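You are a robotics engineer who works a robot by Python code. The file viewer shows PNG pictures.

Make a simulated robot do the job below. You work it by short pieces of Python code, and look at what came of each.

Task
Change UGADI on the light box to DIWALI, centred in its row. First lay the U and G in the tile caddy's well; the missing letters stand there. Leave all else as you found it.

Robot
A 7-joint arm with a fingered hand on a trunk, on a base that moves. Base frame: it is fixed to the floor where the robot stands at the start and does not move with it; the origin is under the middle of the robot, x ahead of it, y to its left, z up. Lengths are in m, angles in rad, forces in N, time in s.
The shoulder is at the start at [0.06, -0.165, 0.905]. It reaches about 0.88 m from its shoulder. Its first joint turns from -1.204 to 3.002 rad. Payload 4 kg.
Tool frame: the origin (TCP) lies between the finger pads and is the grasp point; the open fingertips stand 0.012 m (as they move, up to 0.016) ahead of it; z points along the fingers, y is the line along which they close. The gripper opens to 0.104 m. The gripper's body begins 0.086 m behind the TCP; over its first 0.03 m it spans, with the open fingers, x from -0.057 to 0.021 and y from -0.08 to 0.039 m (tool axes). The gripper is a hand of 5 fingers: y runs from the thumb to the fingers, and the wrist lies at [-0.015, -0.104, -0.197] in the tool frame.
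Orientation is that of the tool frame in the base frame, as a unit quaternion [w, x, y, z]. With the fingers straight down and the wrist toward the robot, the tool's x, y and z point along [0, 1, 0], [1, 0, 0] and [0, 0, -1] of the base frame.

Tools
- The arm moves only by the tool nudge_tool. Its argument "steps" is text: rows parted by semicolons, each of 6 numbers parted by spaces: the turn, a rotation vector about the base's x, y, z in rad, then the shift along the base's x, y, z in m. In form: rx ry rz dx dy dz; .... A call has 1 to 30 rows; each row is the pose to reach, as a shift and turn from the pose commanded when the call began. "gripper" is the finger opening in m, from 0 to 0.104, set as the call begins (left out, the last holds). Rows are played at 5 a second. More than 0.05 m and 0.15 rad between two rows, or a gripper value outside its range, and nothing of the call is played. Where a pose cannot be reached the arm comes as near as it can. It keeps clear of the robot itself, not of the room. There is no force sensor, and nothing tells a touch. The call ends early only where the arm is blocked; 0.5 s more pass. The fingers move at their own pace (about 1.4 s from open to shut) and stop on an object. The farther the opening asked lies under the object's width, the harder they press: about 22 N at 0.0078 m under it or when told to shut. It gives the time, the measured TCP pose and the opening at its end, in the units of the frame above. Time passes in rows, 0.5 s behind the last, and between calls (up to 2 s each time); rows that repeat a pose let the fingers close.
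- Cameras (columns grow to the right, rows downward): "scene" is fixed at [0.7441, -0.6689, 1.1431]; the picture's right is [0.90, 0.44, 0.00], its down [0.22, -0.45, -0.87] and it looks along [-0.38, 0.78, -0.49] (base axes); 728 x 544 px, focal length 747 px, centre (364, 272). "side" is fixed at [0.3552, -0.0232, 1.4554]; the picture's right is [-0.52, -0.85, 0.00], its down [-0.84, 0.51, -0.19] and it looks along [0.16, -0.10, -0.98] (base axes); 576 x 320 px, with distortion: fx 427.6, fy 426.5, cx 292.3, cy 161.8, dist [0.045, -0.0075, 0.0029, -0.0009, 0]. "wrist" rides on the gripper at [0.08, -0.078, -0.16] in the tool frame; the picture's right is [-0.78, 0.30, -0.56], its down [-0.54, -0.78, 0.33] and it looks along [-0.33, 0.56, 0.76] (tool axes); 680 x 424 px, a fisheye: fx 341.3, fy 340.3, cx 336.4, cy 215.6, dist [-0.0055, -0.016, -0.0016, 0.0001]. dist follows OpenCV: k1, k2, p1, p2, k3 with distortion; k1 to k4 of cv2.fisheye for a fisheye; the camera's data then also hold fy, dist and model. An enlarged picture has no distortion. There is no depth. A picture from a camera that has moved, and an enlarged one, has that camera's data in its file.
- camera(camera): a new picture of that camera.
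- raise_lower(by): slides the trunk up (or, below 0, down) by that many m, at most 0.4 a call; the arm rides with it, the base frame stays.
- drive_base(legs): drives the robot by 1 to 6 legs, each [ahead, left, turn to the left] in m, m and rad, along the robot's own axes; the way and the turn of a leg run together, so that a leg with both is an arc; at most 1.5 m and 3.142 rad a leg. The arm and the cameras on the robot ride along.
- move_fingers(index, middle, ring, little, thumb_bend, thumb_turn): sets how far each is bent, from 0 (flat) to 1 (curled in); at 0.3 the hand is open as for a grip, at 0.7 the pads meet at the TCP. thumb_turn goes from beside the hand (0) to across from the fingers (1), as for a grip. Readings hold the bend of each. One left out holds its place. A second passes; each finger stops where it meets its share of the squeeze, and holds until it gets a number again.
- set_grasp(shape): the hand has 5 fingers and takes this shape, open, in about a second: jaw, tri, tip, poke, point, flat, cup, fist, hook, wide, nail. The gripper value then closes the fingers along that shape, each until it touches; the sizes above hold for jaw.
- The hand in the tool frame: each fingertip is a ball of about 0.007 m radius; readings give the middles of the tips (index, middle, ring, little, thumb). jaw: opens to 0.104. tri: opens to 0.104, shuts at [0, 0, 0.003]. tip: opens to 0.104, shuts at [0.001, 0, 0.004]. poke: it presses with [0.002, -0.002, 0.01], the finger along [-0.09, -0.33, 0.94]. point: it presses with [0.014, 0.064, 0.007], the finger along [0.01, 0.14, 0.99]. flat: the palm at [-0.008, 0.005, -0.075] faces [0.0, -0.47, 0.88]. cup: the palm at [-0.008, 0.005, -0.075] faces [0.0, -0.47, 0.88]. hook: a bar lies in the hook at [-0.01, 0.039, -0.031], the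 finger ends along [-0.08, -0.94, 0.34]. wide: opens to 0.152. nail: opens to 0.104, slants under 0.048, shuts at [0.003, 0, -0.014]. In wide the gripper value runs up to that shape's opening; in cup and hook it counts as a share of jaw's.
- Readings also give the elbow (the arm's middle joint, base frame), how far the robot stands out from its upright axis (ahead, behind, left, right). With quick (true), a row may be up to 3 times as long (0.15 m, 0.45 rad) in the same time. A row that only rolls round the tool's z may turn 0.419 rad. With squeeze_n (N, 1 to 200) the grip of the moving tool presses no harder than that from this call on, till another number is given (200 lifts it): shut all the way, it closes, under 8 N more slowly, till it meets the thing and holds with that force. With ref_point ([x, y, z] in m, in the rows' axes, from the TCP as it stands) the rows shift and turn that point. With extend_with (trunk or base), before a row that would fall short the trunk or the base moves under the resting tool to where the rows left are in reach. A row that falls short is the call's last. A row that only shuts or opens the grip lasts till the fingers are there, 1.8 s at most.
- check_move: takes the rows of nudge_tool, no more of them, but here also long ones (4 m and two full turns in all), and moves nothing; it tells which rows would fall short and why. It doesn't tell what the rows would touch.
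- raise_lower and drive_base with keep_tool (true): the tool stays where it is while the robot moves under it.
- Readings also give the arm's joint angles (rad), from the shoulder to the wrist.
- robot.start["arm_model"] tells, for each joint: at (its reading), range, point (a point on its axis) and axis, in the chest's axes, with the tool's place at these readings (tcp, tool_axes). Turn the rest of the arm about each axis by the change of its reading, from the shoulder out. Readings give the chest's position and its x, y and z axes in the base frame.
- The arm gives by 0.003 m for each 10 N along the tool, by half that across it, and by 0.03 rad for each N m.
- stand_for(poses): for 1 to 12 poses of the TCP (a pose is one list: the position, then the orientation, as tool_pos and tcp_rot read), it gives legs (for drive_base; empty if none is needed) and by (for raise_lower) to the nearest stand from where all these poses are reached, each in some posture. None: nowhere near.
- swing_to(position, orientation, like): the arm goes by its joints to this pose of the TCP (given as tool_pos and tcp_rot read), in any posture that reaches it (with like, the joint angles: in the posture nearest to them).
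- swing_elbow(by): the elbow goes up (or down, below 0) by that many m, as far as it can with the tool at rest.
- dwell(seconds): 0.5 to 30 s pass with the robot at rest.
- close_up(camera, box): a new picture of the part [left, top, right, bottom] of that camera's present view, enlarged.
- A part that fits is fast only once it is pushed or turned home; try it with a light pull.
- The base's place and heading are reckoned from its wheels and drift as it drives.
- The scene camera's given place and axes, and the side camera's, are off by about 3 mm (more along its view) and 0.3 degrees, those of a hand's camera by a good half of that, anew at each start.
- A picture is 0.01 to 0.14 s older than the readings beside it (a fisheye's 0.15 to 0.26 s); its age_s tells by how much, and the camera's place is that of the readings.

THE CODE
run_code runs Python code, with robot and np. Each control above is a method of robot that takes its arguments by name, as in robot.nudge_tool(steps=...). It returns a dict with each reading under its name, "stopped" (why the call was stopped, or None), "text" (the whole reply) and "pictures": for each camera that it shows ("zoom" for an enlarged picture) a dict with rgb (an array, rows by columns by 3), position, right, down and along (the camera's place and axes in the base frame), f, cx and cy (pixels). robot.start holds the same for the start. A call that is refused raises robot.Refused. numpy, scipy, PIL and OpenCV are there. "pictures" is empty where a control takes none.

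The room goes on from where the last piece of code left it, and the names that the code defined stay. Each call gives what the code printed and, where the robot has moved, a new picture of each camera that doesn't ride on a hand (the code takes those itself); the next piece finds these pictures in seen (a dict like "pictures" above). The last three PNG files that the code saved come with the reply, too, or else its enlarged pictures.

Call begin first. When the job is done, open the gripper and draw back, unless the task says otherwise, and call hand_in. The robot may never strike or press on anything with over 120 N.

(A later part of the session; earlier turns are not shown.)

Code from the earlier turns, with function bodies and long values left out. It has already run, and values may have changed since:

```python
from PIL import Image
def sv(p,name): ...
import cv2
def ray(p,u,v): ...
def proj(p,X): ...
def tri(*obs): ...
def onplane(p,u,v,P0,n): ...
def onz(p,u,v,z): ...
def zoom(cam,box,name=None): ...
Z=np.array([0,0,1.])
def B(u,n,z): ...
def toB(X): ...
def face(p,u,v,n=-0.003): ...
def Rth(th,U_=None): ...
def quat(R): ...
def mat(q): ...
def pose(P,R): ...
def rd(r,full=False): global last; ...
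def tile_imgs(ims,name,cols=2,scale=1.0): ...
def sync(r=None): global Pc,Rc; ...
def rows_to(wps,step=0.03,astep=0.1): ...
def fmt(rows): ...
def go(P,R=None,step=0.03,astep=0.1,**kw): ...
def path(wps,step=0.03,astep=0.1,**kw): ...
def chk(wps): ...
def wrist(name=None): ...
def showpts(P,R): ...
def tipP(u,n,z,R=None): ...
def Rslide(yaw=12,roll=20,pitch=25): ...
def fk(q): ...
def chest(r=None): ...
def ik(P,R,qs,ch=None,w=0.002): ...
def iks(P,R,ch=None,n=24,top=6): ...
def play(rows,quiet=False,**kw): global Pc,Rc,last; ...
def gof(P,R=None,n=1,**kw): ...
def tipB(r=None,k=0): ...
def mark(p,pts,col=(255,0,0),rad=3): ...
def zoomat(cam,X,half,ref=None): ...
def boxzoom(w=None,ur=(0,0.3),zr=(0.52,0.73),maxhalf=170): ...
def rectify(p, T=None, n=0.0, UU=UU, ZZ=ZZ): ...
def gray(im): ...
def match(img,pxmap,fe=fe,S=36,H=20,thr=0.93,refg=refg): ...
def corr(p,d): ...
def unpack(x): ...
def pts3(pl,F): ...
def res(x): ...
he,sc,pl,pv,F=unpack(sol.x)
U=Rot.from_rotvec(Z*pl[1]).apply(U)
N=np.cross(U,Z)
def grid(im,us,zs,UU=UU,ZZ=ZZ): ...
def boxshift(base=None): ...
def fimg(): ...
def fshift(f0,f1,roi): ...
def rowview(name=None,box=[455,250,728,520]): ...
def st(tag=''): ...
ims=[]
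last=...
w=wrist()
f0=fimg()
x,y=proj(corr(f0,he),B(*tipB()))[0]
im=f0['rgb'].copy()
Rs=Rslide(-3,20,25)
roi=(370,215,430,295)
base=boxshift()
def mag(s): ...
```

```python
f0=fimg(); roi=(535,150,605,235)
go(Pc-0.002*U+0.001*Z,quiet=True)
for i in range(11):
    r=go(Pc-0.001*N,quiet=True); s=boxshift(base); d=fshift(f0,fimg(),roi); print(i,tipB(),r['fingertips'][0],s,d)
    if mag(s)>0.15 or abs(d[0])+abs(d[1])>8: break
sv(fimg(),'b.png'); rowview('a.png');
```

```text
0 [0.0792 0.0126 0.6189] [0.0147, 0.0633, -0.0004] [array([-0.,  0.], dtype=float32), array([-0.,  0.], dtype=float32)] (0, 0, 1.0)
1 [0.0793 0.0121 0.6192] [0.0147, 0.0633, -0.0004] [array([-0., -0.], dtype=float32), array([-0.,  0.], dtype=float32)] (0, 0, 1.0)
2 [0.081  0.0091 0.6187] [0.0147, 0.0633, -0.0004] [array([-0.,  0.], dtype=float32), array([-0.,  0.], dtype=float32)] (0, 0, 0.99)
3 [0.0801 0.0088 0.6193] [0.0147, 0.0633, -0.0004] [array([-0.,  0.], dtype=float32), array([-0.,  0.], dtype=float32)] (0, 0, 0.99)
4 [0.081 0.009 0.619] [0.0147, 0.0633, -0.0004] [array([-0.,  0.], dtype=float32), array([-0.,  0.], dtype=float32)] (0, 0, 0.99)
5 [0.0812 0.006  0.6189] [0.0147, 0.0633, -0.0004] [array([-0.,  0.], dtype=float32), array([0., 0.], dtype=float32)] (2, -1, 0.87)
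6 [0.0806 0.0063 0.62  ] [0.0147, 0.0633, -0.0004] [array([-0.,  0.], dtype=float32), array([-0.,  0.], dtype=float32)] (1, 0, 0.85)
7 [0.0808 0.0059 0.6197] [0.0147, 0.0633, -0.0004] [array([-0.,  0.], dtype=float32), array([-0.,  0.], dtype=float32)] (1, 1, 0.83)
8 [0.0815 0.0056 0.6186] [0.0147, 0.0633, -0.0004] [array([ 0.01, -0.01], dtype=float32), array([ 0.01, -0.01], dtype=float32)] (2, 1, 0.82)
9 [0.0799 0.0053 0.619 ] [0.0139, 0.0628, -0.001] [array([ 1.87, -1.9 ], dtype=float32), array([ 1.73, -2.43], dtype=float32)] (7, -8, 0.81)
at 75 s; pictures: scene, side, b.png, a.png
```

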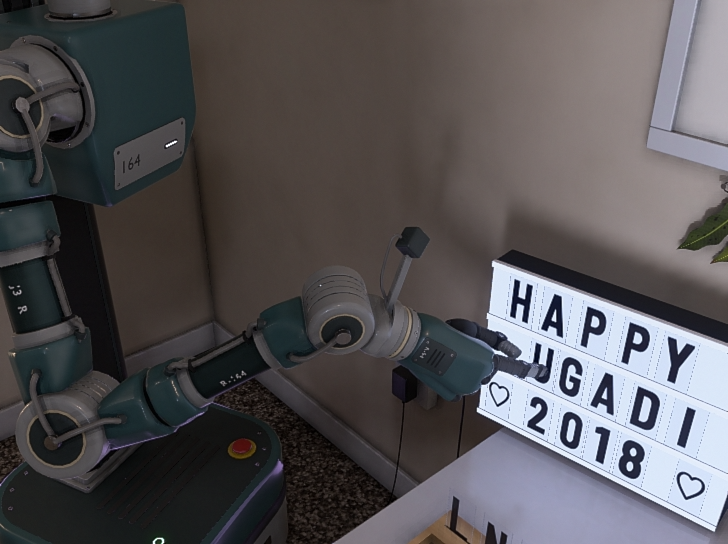

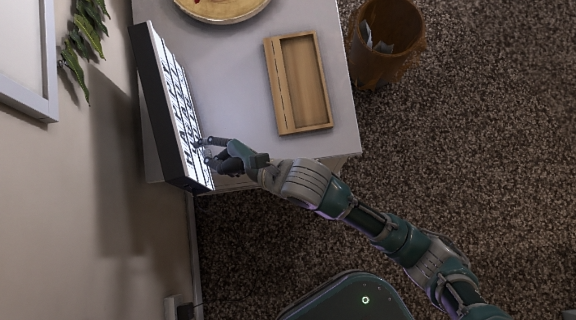

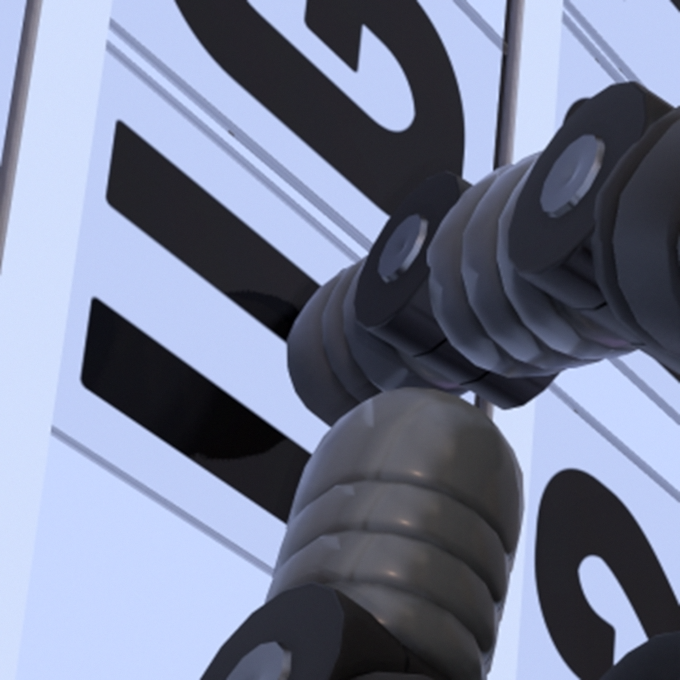

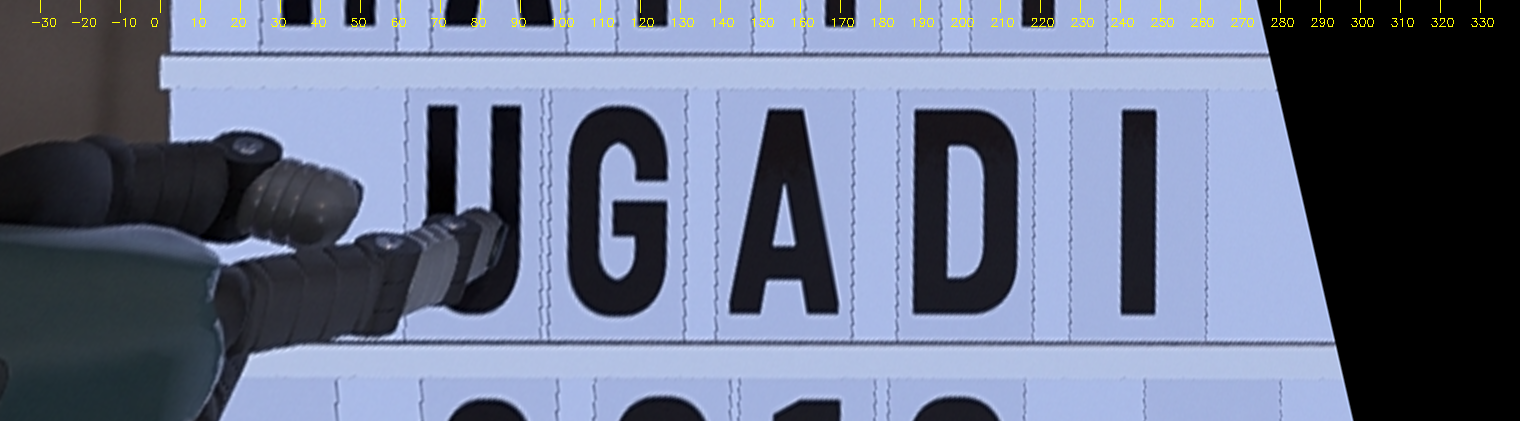

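```python
go(Pc-0.015*U+0.0003*N,step=0.003,quiet=True); st()
sv(fimg(),'b.png'); rowview('a.png');
```

```text
tip [0.0652 0.0046 0.6188] [0.0139, 0.0628, -0.001] box [array([ 1.18, -1.18], dtype=float32), array([ 1.08, -1.51], dtype=float32)] fing (10, -13, 0.81)
at 77 s; pictures: scene, side, b.png, a.png
```

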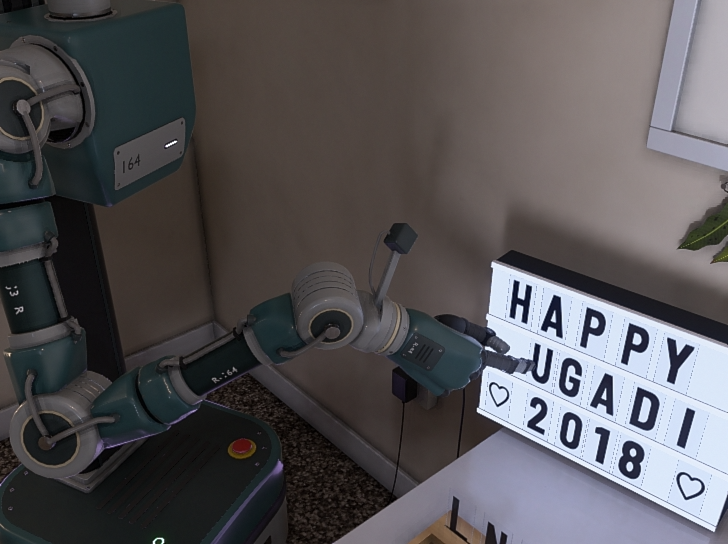

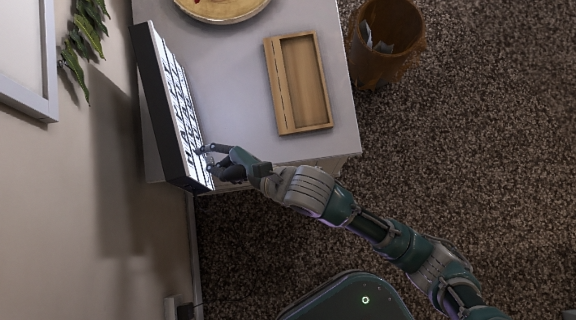

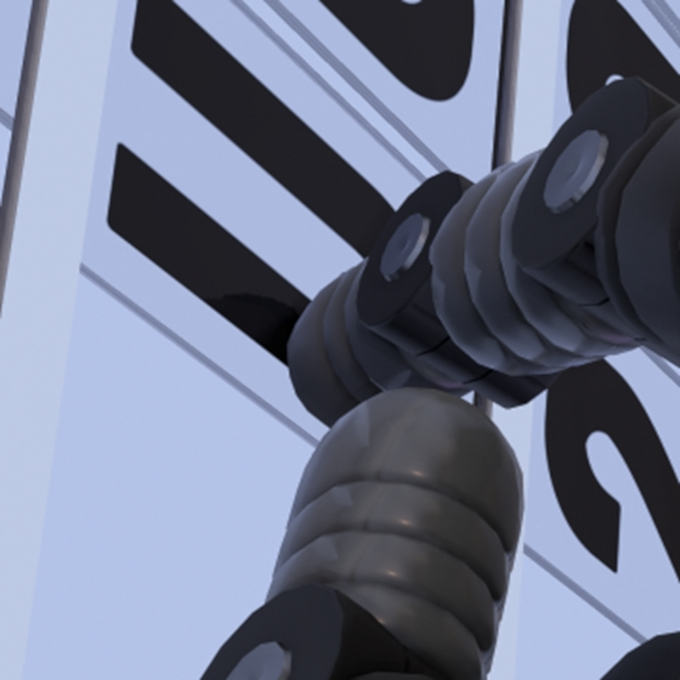

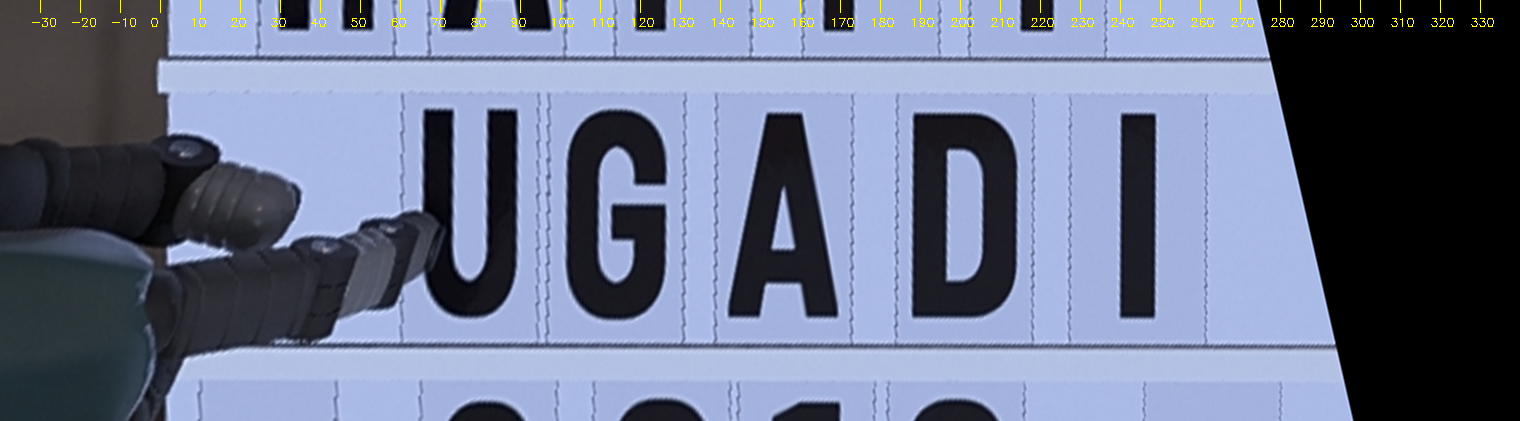

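```python
tp=B(*tipB())
zb=zoomat('side',tp+0.005*U,14); za=zoomat('scene',tp,16)
go(Pc+0.012*N,quiet=True); st()
tp=B(*tipB())
zd=zoomat('side',tp+0.005*U,14); zc=zoomat('scene',tp,16)
tile_imgs([za['rgb'],zb['rgb'],zc['rgb'],zd['rgb']],'b.png')
```

```text
tip [0.0638 0.0168 0.6178] [0.0135, 0.0625, 0.0005] box [array([ 0.02, -0.02], dtype=float32), array([ 0.01, -0.02], dtype=float32)] fing (-5, 7, 0.99)
at 78 s; pictures: scene, side, b.png
```

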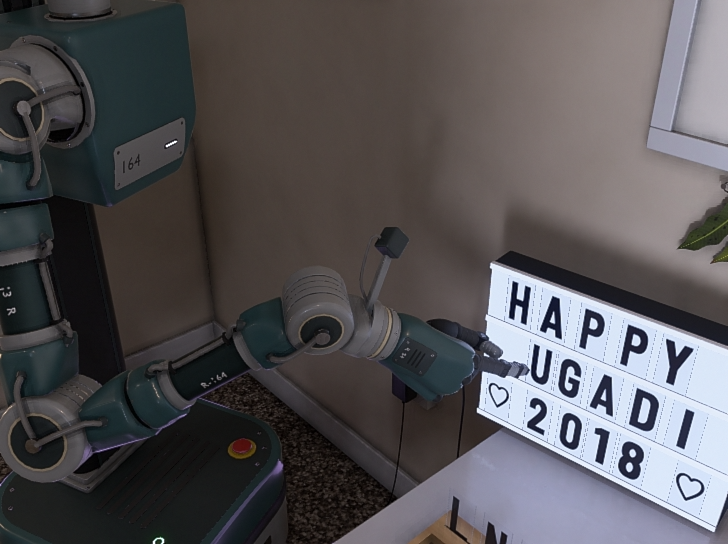

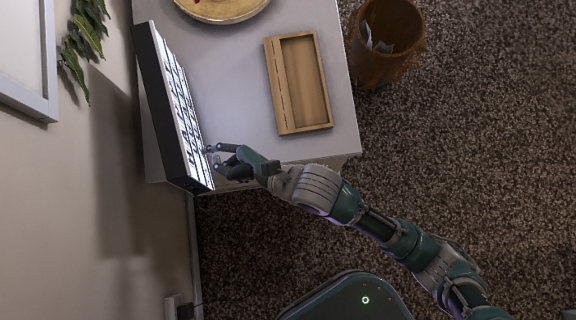

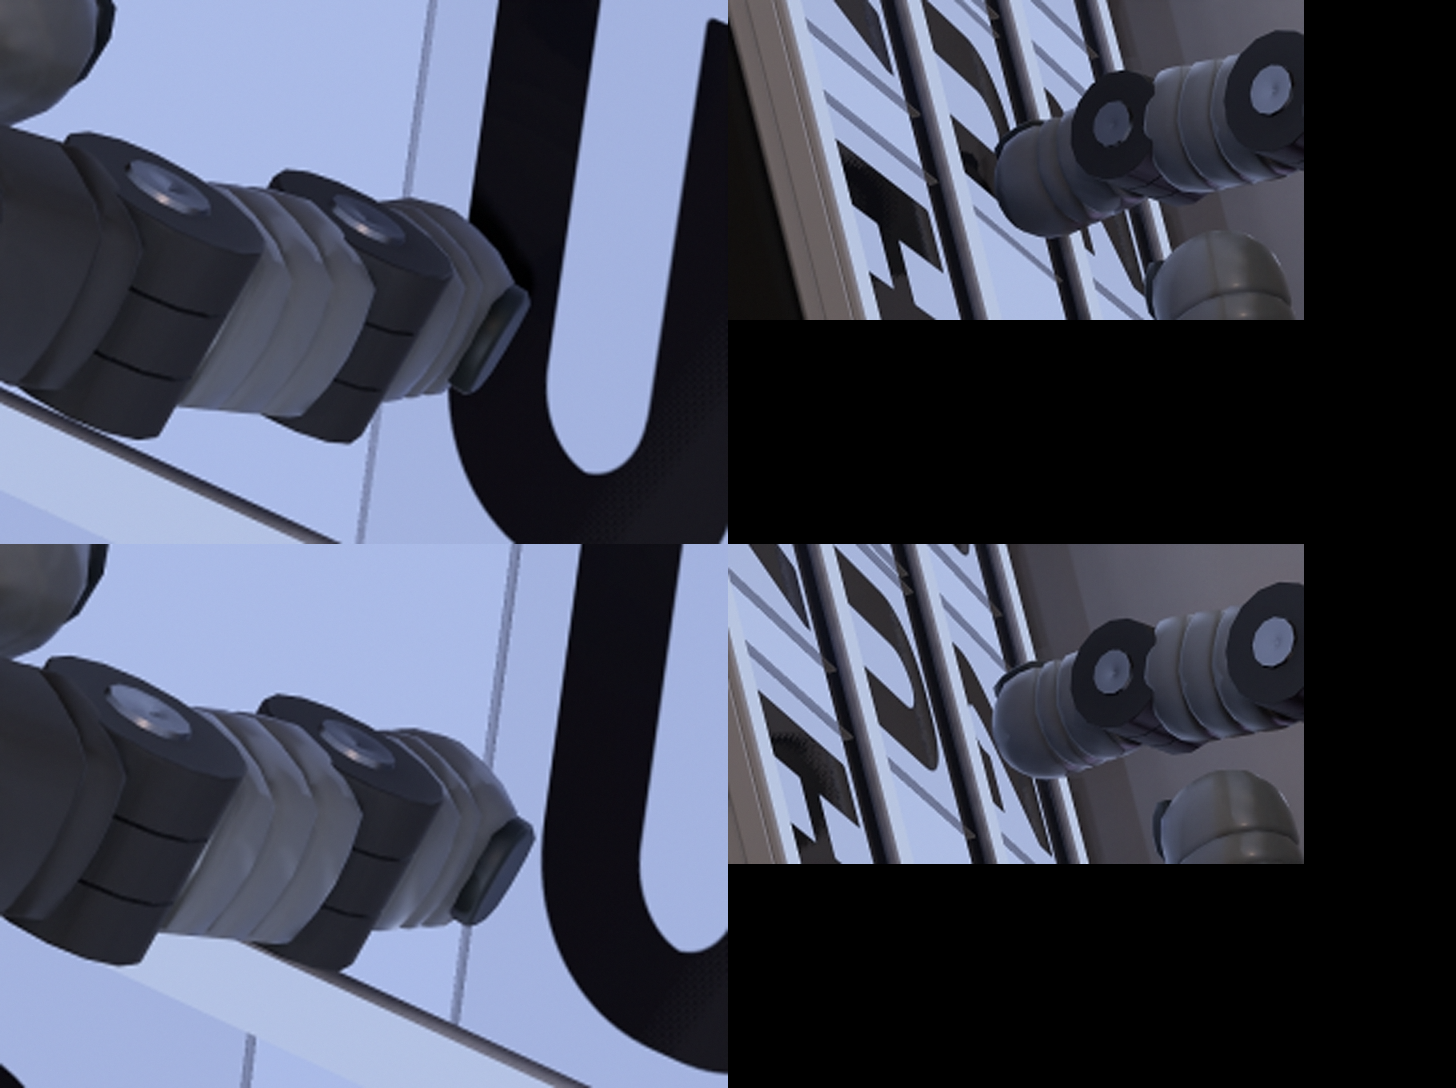

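```python
go(tipP(0.06,0.13,0.72),Rs)
r=rd(robot.set_grasp(shape='wide'),True); r=rd(robot.dwell(seconds=1.5),True)
r=rd(robot.move_fingers(middle=1,ring=1,little=1),True); r=rd(robot.dwell(seconds=1.5),True)
r=rd(robot.move_fingers(thumb_bend=0.9,thumb_turn=0.9),True); r=rd(robot.dwell(seconds=2),True)
wrist('b.png'); sv(zoomat('side',np.array(r['tool_pos']),60),'a.png')
```

```text
t=79.7 B=[-0.004   0.1354  0.7256] err(mm u,n,z)=[-0.1  2.2 -2.2] aerr=0.008 gap=0.0001
t=80.6 pos=[0.5068, -0.0613, 0.7241] B=[-0.0031  0.1348  0.7241] gap=0.1256 stopped=None
 bend=[0.15, 0.21, 0.2, 0.13, 0.01, 0.83] tips=[[0.0064, 0.0817, -0.0133], [-0.0111, 0.0748, -0.0097], [-0.0279, 0.0735, -0.0105], [-0.0455, 0.0697, -0.0276], [0.0018, -0.0807, -0.0116]]
 q=[0.269, 0.52, -0.138, 2.22, 0.873, -1.278, 1.468] elbow=[0.1587, -0.3308, 0.6228] base=[0.0014, 0.0001, -0.003] chest=[0.0024, -0.0022, 0.9062]
t=82.3 pos=[0.5067, -0.0614, 0.7241] B=[-0.0032  0.135   0.7241] gap=0.1512 stopped=None
 bend=[0.14, 0.16, 0.13, 0.0, 0.0, 1.0] tips=[[0.006, 0.0818, -0.0143], [-0.0104, 0.0827, -0.0136], [-0.0278, 0.083, -0.017], [-0.0457, 0.0777, -0.038], [-0.0001, -0.0828, -0.0149]]
 q=[0.269, 0.52, -0.138, 2.222, 0.871, -1.279, 1.468] elbow=[0.1587, -0.3308, 0.6228] base=[0.0014, 0.0001, -0.003] chest=[0.0024, -0.0022, 0.9062]
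t=83.5 pos=[0.5067, -0.0613, 0.7241] B=[-0.0032  0.1349  0.7241] gap=0.151 stopped=None
 bend=[0.14, 0.38, 0.41, 0.36, 0.0, 1.0] tips=[[0.006, 0.0818, -0.0143], [-0.0107, 0.0497, -0.0013], [-0.0335, 0.0457, -0.0023], [-0.0561, 0.0497, -0.0161], [-0.0001, -0.0828, -0.0149]]
 q=[0.269, 0.52, -0.138, 2.222, 0.871, -1.279, 1.468] elbow=[0.1587, -0.3308, 0.6228] base=[0.0014, 0.0001, -0.003] chest=[0.0024, -0.0022, 0.9062]
t=85.0 pos=[0.5067, -0.0614, 0.7241] B=[-0.0032  0.135   0.7241] gap=0.1506 stopped=None
 bend=[0.14, 0.79, 0.79, 0.74, 0.01, 1.0] tips=[[0.006, 0.0818, -0.0143], [-0.0101, 0.0016, -0.022], [-0.0254, -0.0041, -0.0205], [-0.0381, 0.0007, -0.0159], [-0.0001, -0.0828, -0.0149]]
 q=[0.269, 0.52, -0.138, 2.222, 0.871, -1.279, 1.468] elbow=[0.1587, -0.3308, 0.6228] base=[0.0014, 0.0001, -0.003] chest=[0.0024, -0.0022, 0.9062]
t=86.3 pos=[0.5067, -0.0614, 0.7241] B=[-0.0032  0.135   0.7241] gap=0.0666 stopped=None
 bend=[0.14, 0.97, 0.94, 0.87, 0.77, 0.95] tips=[[0.006, 0.0818, -0.0143], [-0.0104, -0.0111, -0.053], [-0.0244, -0.0178, -0.0524], [-0.0322, -0.0197, -0.0389], [0.0125, 0.0017, 0.001]]
 q=[0.269, 0.52, -0.138, 2.22, 0.871, -1.279, 1.468] elbow=[0.1587, -0.3308, 0.6228] base=[0.0014, 0.0001, -0.003] chest=[0.0024, -0.0022, 0.9062]
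t=88.3 pos=[0.5067, -0.0614, 0.7241] B=[-0.0032  0.135   0.7241] gap=0.0429 stopped=None
 bend=[0.14, 1.0, 1.0, 0.95, 0.95, 0.9] tips=[[0.006, 0.0818, -0.0143], [-0.0096, -0.0073, -0.0568], [-0.0252, -0.0089, -0.0622], [-0.0341, -0.0173, -0.0576], [0.0147, 0.0254, -0.0192]]
 q=[0.269, 0.52, -0.138, 2.222, 0.871, -1.279, 1.468] elbow=[0.1587, -0.3308, 0.6228] base=[0.0014, 0.0001, -0.003] chest=[0.0024, -0.0022, 0.9062]
at 88 s; pictures: scene, side, b.png, a.png
```

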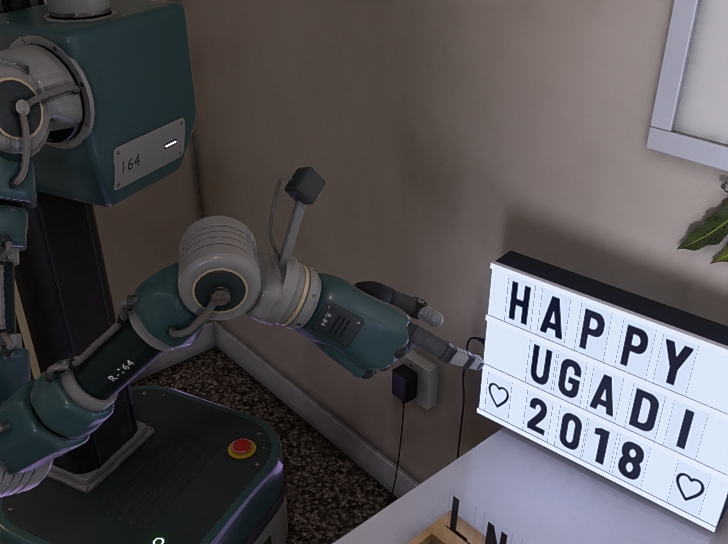

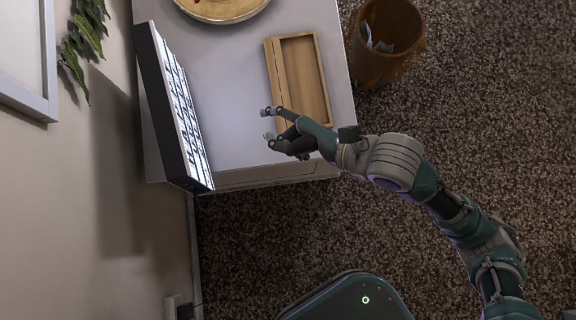

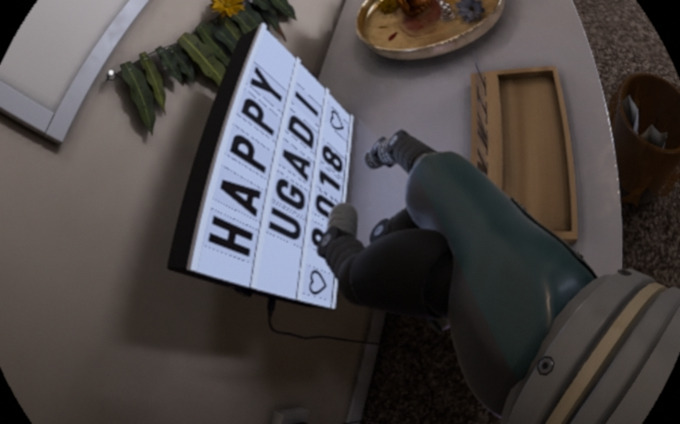

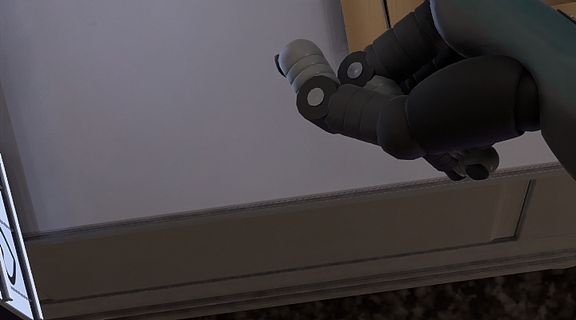

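```python
def finger_out():
    robot.set_grasp(shape='flat'); robot.dwell(seconds=2.0)
    robot.move_fingers(middle=1,ring=1,little=1); robot.dwell(seconds=2.5)
    robot.move_fingers(thumb_bend=1.0,thumb_turn=0.87); return rd(robot.dwell(seconds=3),True)
r=finger_out()
wrist('b.png'); sv(zoomat('side',B(*tipB()),70),'a.png')
```

```text
t=99.2 pos=[0.5067, -0.0614, 0.7241] B=[-0.0032  0.135   0.7241] gap=0.0466 stopped=None
 bend=[0.0, 1.0, 1.0, 1.0, 1.0, 0.88] tips=[[0.0122, 0.096, -0.0254], [-0.01, -0.0068, -0.0582], [-0.025, -0.0102, -0.0629], [-0.0422, -0.0107, -0.0667], [0.0169, 0.0344, -0.0341]]
 q=[0.269, 0.52, -0.138, 2.222, 0.871, -1.279, 1.468] elbow=[0.1587, -0.3308, 0.6228] base=[0.0014, 0.0001, -0.003] chest=[0.0024, -0.0022, 0.9062]
at 99 s; pictures: scene, side, b.png, a.png
```

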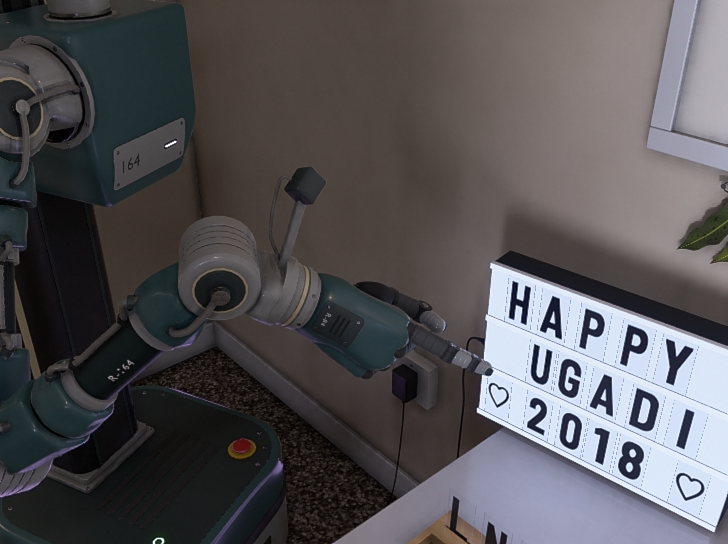

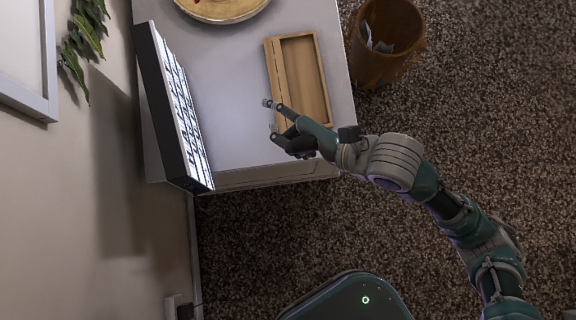

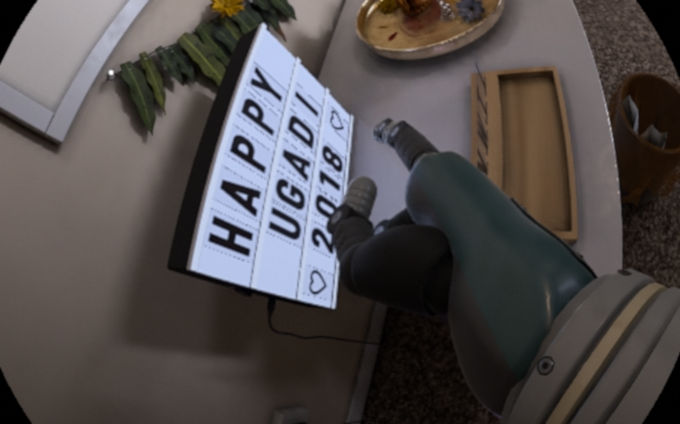

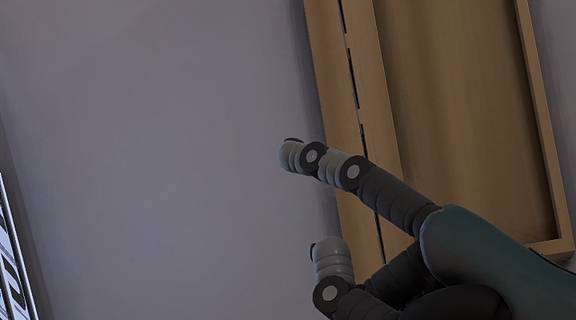

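```python
robot.set_grasp(shape='flat'); r=rd(robot.dwell(seconds=2.5),True)
wrist('b.png'); sv(zoomat('side',np.array(r['tool_pos']),70),'a.png'); sv(zoomat('scene',np.array(r['tool_pos']),110),'c.png')
```

```text
t=102.6 pos=[0.5067, -0.0614, 0.7241] B=[-0.0032  0.135   0.7241] gap=0.0959 stopped=None
 bend=[0.0, 0.0, 0.01, 0.0, 0.7, 0.0] tips=[[0.0122, 0.096, -0.0254], [-0.0115, 0.1065, -0.0204], [-0.0319, 0.0967, -0.0241], [-0.0546, 0.0768, -0.0368], [0.0393, 0.0558, -0.0477]]
 q=[0.269, 0.52, -0.138, 2.222, 0.871, -1.279, 1.468] elbow=[0.1587, -0.3308, 0.6228] base=[0.0014, 0.0001, -0.003] chest=[0.0024, -0.0022, 0.9062]
at 103 s; pictures: scene, side, b.png, a.png, c.png
```

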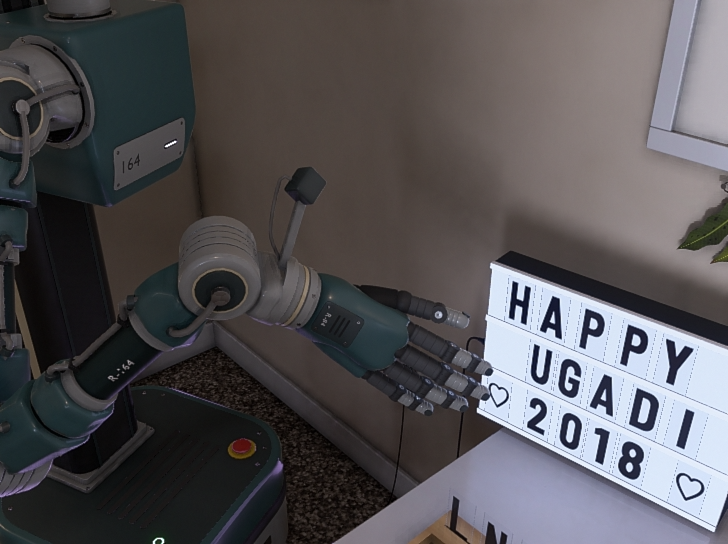

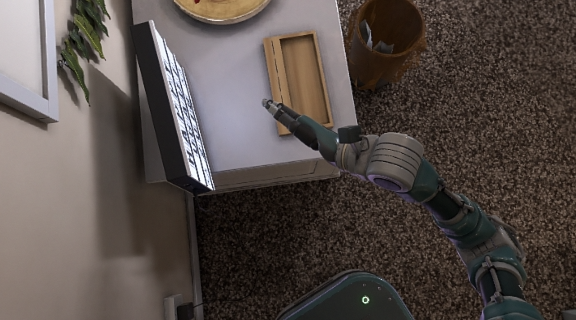

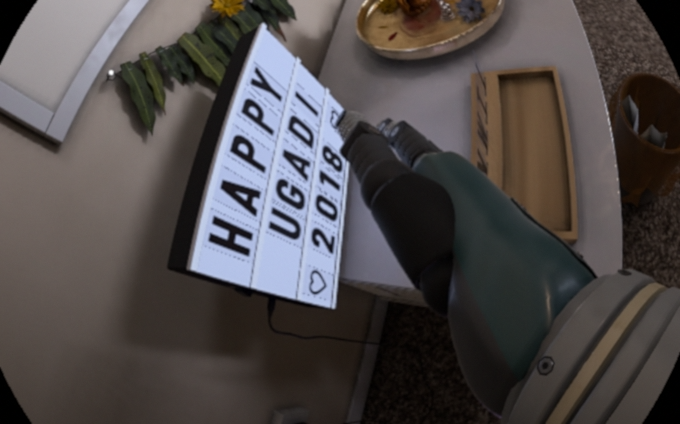

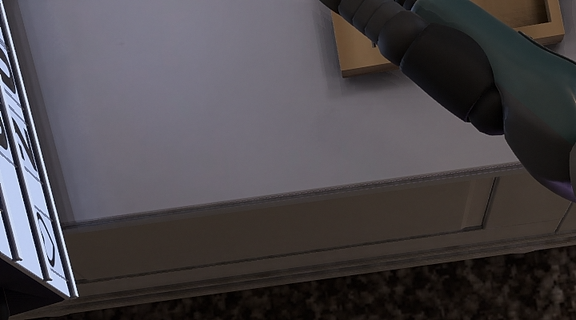

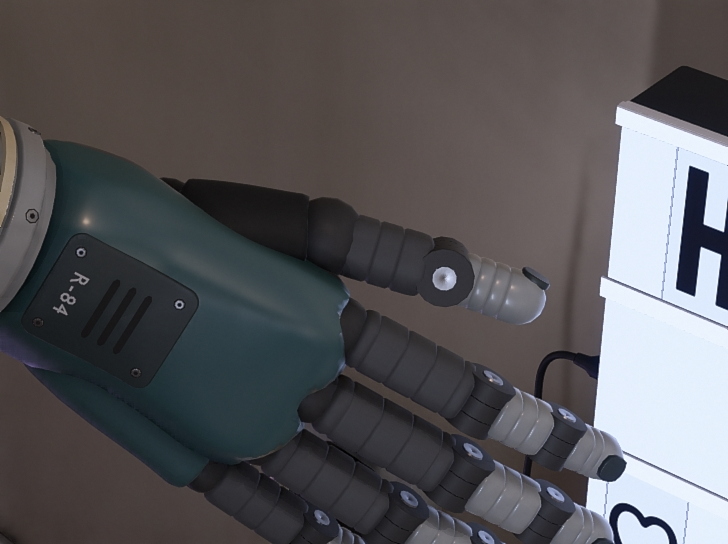

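```python
def pad_hand():
    robot.set_grasp(shape='point'); robot.dwell(seconds=2.0)
    robot.move_fingers(thumb_bend=0.7,thumb_turn=0.0); robot.dwell(seconds=1.5)
    robot.move_fingers(middle=0,ring=0,little=0); return rd(robot.dwell(seconds=3.5),True)
r=pad_hand()
TIP=np.array(r['fingertips'][0])
Rs=Rslide(-24,22,8)
print('m',Rs.T@(-N))
showpts(tipP(0.075,0.006,0.62),Rs)
for k in range(5): print(k,toB(tipP(0.075,0.006,0.62)+Rs@np.array(r['fingertips'][k])))
q=np.array(r['joint angles'])
for u in (0.075,0.0,0.15,0.3):
    print(u,*ik(tipP(u,0.006,0.62),Rs,q))
wrist('b.png'); sv(zoomat('side',B(*tipB()),70),'a.png')
```

```text
t=113.0 pos=[0.5067, -0.0614, 0.7241] B=[-0.0032  0.135   0.7241] gap=0.097 stopped=None
 bend=[0.29, 0.14, 0.18, 0.13, 0.34, 0.16] tips=[[0.0141, 0.0631, -0.0007], [-0.0107, 0.0859, -0.0083], [-0.0316, 0.0775, -0.0131], [-0.0516, 0.0672, -0.0298], [0.0923, 0.0128, -0.0611]]
 q=[0.269, 0.52, -0.138, 2.222, 0.871, -1.279, 1.468] elbow=[0.1587, -0.3308, 0.6228] base=[0.0014, 0.0001, -0.003] chest=[0.0024, -0.0022, 0.9062]
m [ 0.1392 -0.4028  0.9047]
tip [0.075 0.006 0.62 ] [0.6153 0.0432 0.62  ]
wrist [-0.1456  0.1203  0.6947] [ 0.3729 -0.0108  0.6947]
cam [-0.0755  0.0841  0.7644] [0.4498 0.0063 0.7644]
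little [0.0099 0.0292 0.5713] [0.5464 0.0375 0.5713]
thumb [0.0451 0.0082 0.6476] [0.5858 0.0488 0.6476]
0 [0.075 0.006 0.62 ]
1 [0.0831 0.0255 0.5927]
2 [0.0665 0.0294 0.5772]
3 [0.0446 0.0431 0.5664]
4 [0.0404 0.0295 0.7227]
0.075 [ 0.047  -0.1242 -0.3914  1.9424 -0.1809 -0.8624  1.7178] 6.286427892464667e-05 [ 0.0954 -0.1146  0.571 ]
0.0 [-0.1638 -0.1586 -0.4889  2.1053 -0.3274 -0.8532  1.7321] 7.603727164847874e-05 [ 0.0241 -0.1013  0.5736]
0.15 [ 0.2421 -0.0911 -0.3196  1.7345 -0.0565 -0.8227  1.6936] 5.450771762202159e-05 [ 0.1606 -0.1271  0.5826]
0.3 [ 0.6501 -0.0414 -0.2518  1.1422  0.1836 -0.6127  1.5814] 5.33285435937862e-05 [ 0.2821 -0.1451  0.6476]
at 113 s; pictures: scene, side, b.png, a.png
```

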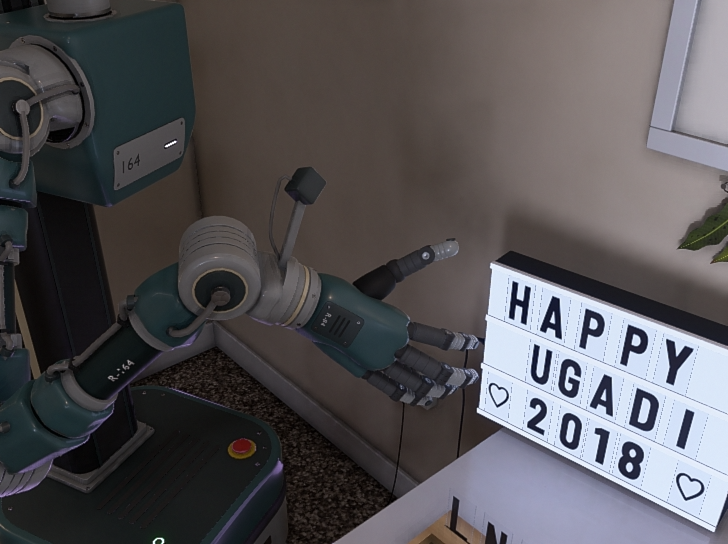

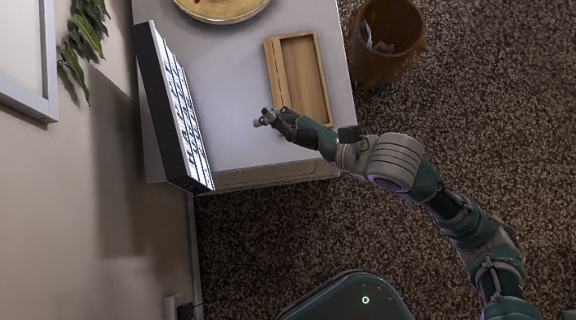

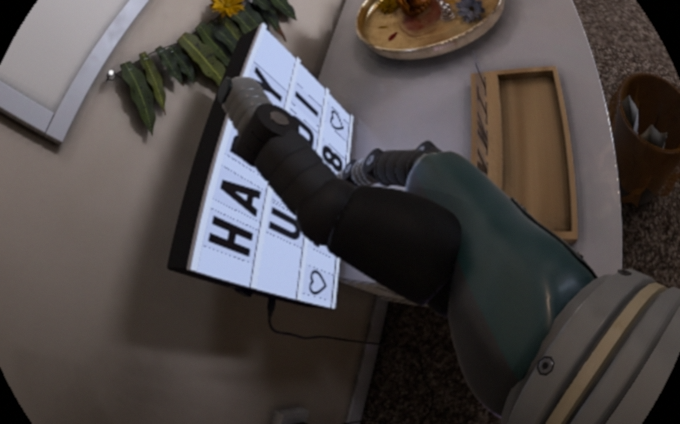

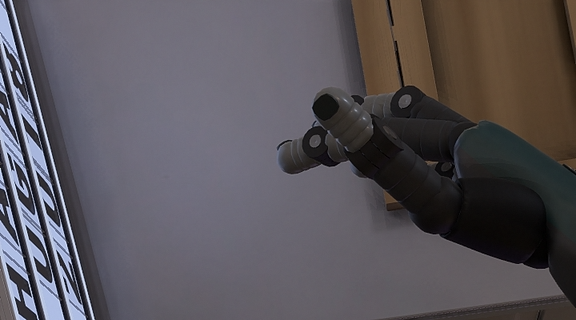

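```python
r=rd(robot.dwell(seconds=2),True)
r=rd(robot.move_fingers(thumb_bend=1.0,thumb_turn=0.0),True); r=rd(robot.dwell(seconds=3),True)
for k in range(5): print(k,toB(tipP(0.075,0.006,0.62)+Rs@np.array(r['fingertips'][k])))
wrist('b.png');
```

```text
t=115.0 pos=[0.5067, -0.0614, 0.7241] B=[-0.0032  0.135   0.7241] gap=0.1007 stopped=None
 bend=[0.29, 0.0, 0.0, 0.0, 0.34, 0.11] tips=[[0.0141, 0.0631, -0.0007], [-0.0117, 0.1062, -0.0194], [-0.0314, 0.0981, -0.0232], [-0.0533, 0.0758, -0.0349], [0.0962, 0.0095, -0.0635]]
 q=[0.269, 0.52, -0.138, 2.222, 0.871, -1.279, 1.468] elbow=[0.1587, -0.3308, 0.6228] base=[0.0014, 0.0001, -0.003] chest=[0.0024, -0.0022, 0.9062]
t=116.3 pos=[0.5067, -0.0614, 0.7241] B=[-0.0032  0.135   0.7241] gap=0.0602 stopped=None
 bend=[0.29, 0.0, 0.0, 0.0, 0.92, 0.25] tips=[[0.0141, 0.0631, -0.0007], [-0.0117, 0.1062, -0.0194], [-0.0314, 0.0981, -0.0232], [-0.0533, 0.0758, -0.0349], [0.0623, 0.0385, -0.0519]]
 q=[0.269, 0.52, -0.138, 2.222, 0.871, -1.279, 1.468] elbow=[0.1587, -0.3308, 0.6228] base=[0.0014, 0.0001, -0.003] chest=[0.0024, -0.0022, 0.9062]
t=119.3 pos=[0.5067, -0.0614, 0.7241] B=[-0.0032  0.135   0.7241] gap=0.047 stopped=None
 bend=[0.29, 0.0, 0.0, 0.0, 0.99, 0.05] tips=[[0.0141, 0.0631, -0.0007], [-0.0117, 0.1062, -0.0194], [-0.0314, 0.0981, -0.0232], [-0.0533, 0.0758, -0.0349], [0.0388, 0.0438, -0.0534]]
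 q=[0.269, 0.52, -0.138, 2.222, 0.871, -1.279, 1.468] elbow=[0.1587, -0.3308, 0.6228] base=[0.0014, 0.0001, -0.003] chest=[0.0024, -0.0022, 0.9062]
0 [0.075 0.006 0.62 ]
1 [0.0967 0.0439 0.5889]
2 [0.0811 0.0468 0.5742]
3 [0.0498 0.0514 0.5637]
4 [0.05   0.0425 0.6625]
at 119 s; pictures: scene, side, b.png
```

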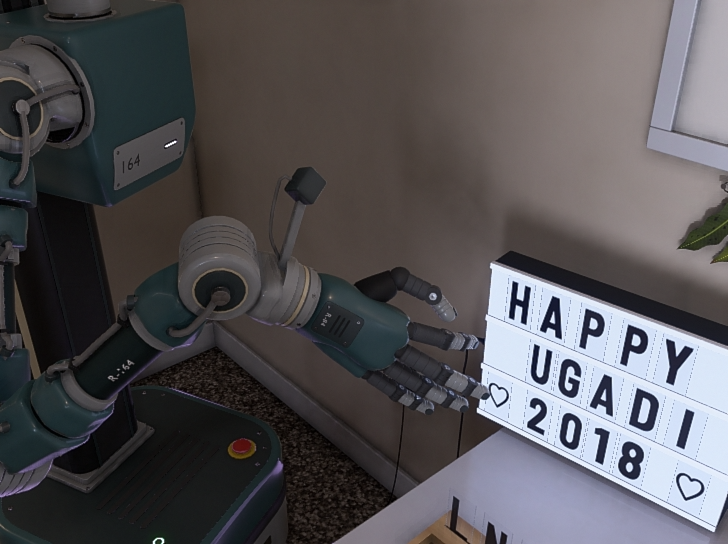

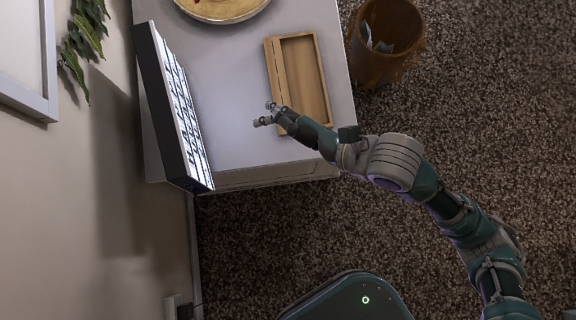

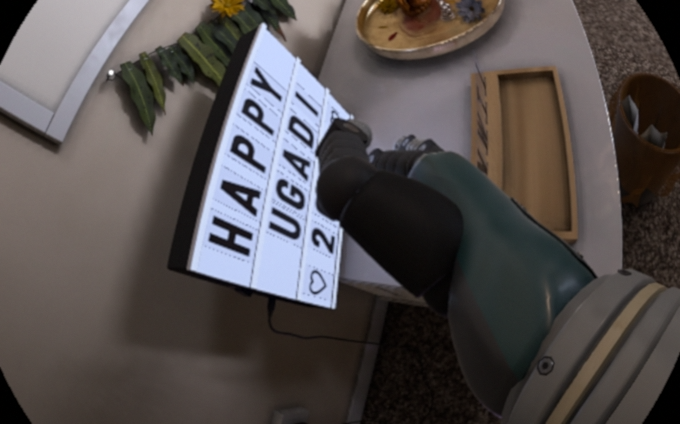

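```python
sync()
wps=[(tipP(0.082,0.07,0.65),Rs),(tipP(0.082,0.03,0.62),Rs),(tipP(0.082,0.006,0.62),Rs),(tipP(0.003,0.006,0.62),Rs)]
chk(wps)
path(wps[:2]); sync(); r=gof(tipP(0.082,0.016,0.62),Rs); rd(r,True); print(tipB())
base=boxshift()
def touch(maxn=14,thr=0.15,step=0.001):
    for i in range(maxn):
        r=go(Pc-step*N,quiet=True); s=boxshift(base); print(i,'tcp',toB(np.array(r['tool_pos'])+mat(r['tcp_rot'])@TIP),'tip',tipB(),r['fingertips'][0],s)
        if mag(s)>thr: break
touch(13)
rowview('a.png'); sv(zoomat('side',B(*tipB()),30),'b.png')
```

```text
every row is in reach
fingertips at the last pose, as now bent (base frame): [[0.547, 0.063, 0.621], [0.558, 0.021, 0.591], [0.541, 0.021, 0.575], [0.51, 0.024, 0.565], [0.514, 0.034, 0.664]]
t=121.1 B=[0.0211 0.0062 0.6253] err(mm u,n,z)=[-1.1  0.3  0.2] aerr=0.004 gap=0.0468
t=122.1 B=[ 0.022  -0.0087  0.6259] err(mm u,n,z)=[-0.2 -0.6  0.8] aerr=0.007 gap=0.047
t=122.1 pos=[0.5679, 0.071, 0.6259] B=[ 0.022  -0.0087  0.6259] gap=0.047 stopped=None
 bend=[0.29, 0.0, 0.0, 0.0, 1.0, 0.05] tips=[[0.0137, 0.0623, -0.0002], [-0.0117, 0.1062, -0.0194], [-0.0314, 0.0981, -0.0232], [-0.0542, 0.0755, -0.0357], [0.0388, 0.0438, -0.0534]]
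 q=[0.213, 0.171, -0.621, 1.941, -0.202, -0.934, 2.129] elbow=[0.1479, -0.2079, 0.5798] base=[0.0014, 0.0001, -0.003] chest=[0.0018, -0.002, 0.9059]
[0.0812 0.0146 0.6202]
0 tcp [0.0823 0.0151 0.6203] tip [0.0816 0.0144 0.62  ] [0.0137, 0.0623, -0.0002] [array([ 0.02, -0.01], dtype=float32), array([ 0., -0.], dtype=float32)]
1 tcp [0.0813 0.0118 0.6198] tip [0.0806 0.0111 0.6195] [0.0137, 0.0623, -0.0002] [array([ 0.01, -0.01], dtype=float32), array([ 0., -0.], dtype=float32)]
2 tcp [0.0805 0.0109 0.6201] tip [0.0798 0.0102 0.6198] [0.0137, 0.0623, -0.0002] [array([ 0.02, -0.03], dtype=float32), array([ 0., -0.], dtype=float32)]
3 tcp [0.0805 0.0109 0.6202] tip [0.0798 0.0102 0.6199] [0.0137, 0.0623, -0.0002] [array([ 0.02, -0.02], dtype=float32), array([ 0., -0.], dtype=float32)]
4 tcp [0.0817 0.0106 0.6211] tip [0.081  0.0099 0.6208] [0.0137, 0.0623, -0.0002] [array([ 0.03, -0.02], dtype=float32), array([ 0., -0.], dtype=float32)]
5 tcp [0.0816 0.0106 0.621 ] tip [0.0809 0.0099 0.6207] [0.0137, 0.0623, -0.0002] [array([ 0.03, -0.01], dtype=float32), array([ 0., -0.], dtype=float32)]
6 tcp [0.081  0.0083 0.6206] tip [0.0803 0.0076 0.6203] [0.0137, 0.0623, -0.0002] [array([ 0.03, -0.02], dtype=float32), array([-0., -0.], dtype=float32)]
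7 tcp [0.0817 0.0064 0.6201] tip [0.0822 0.0052 0.6193] [0.0138, 0.0633, 0.0008] [array([ 0.02, -0.  ], dtype=float32), array([-0.,  0.], dtype=float32)]
8 tcp [0.0825 0.006  0.6197] tip [0.083  0.0047 0.6189] [0.0138, 0.0633, 0.0008] [array([ 0.05, -0.03], dtype=float32), array([ 0.02, -0.02], dtype=float32)]
9 tcp [0.0818 0.0048 0.6227] tip [0.0823 0.0036 0.622 ] [0.0138, 0.0633, 0.0008] [array([ 0.83, -0.87], dtype=float32), array([ 0.74, -1.04], dtype=float32)]
at 128 s; pictures: scene, side, a.png, b.png
```

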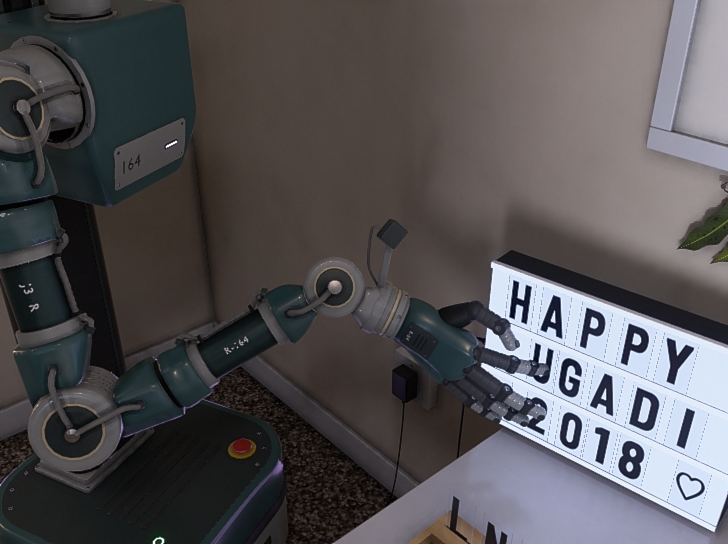

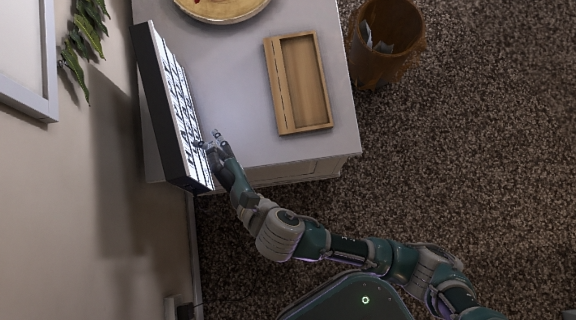

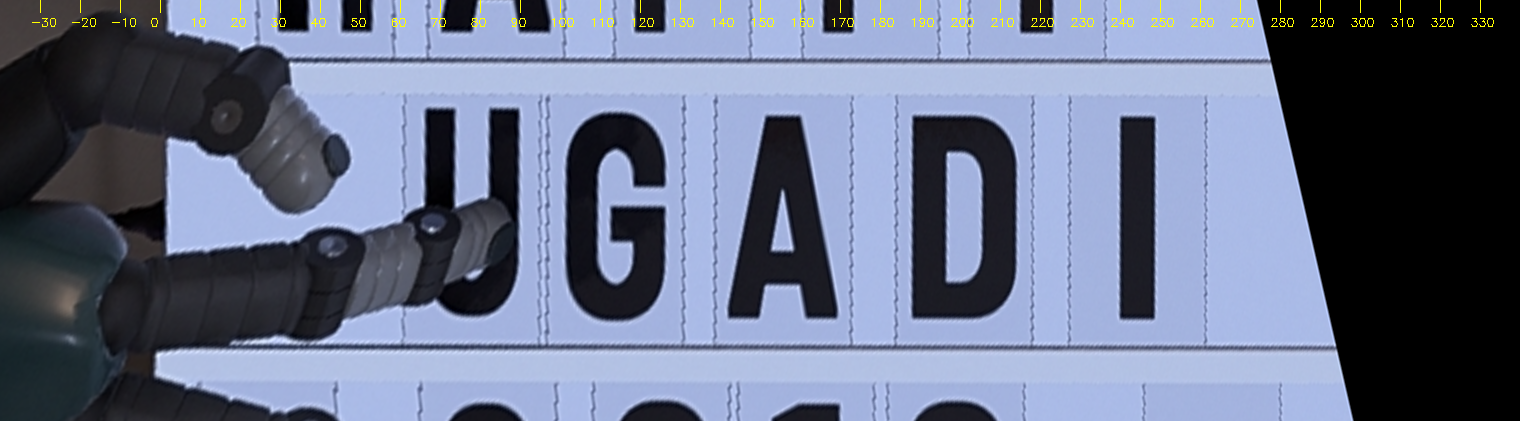

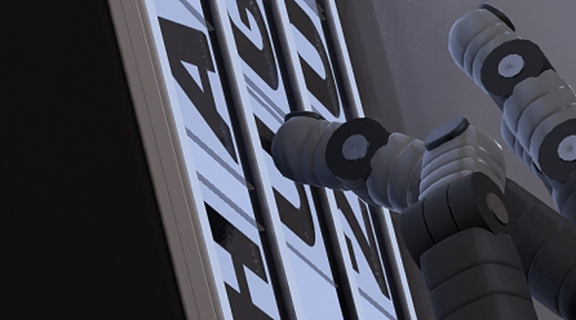

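```python
def st(tag=''): print(tag,'tip',tipB(),last['fingertips'][0],last['bend'][0],'box',boxshift(base))
go(Pc-0.012*U,step=0.003,quiet=True); st()
rowview('a.png'); sv(zoomat('side',B(*tipB()),30),'b.png')
```

```text
tip [0.0703 0.0051 0.6219] [0.0151, 0.0644, -0.0004] 0.28 box [array([ 0.04, -0.06], dtype=float32), array([-0.04, -0.  ], dtype=float32)]
at 129 s; pictures: scene, side, a.png, b.png
```

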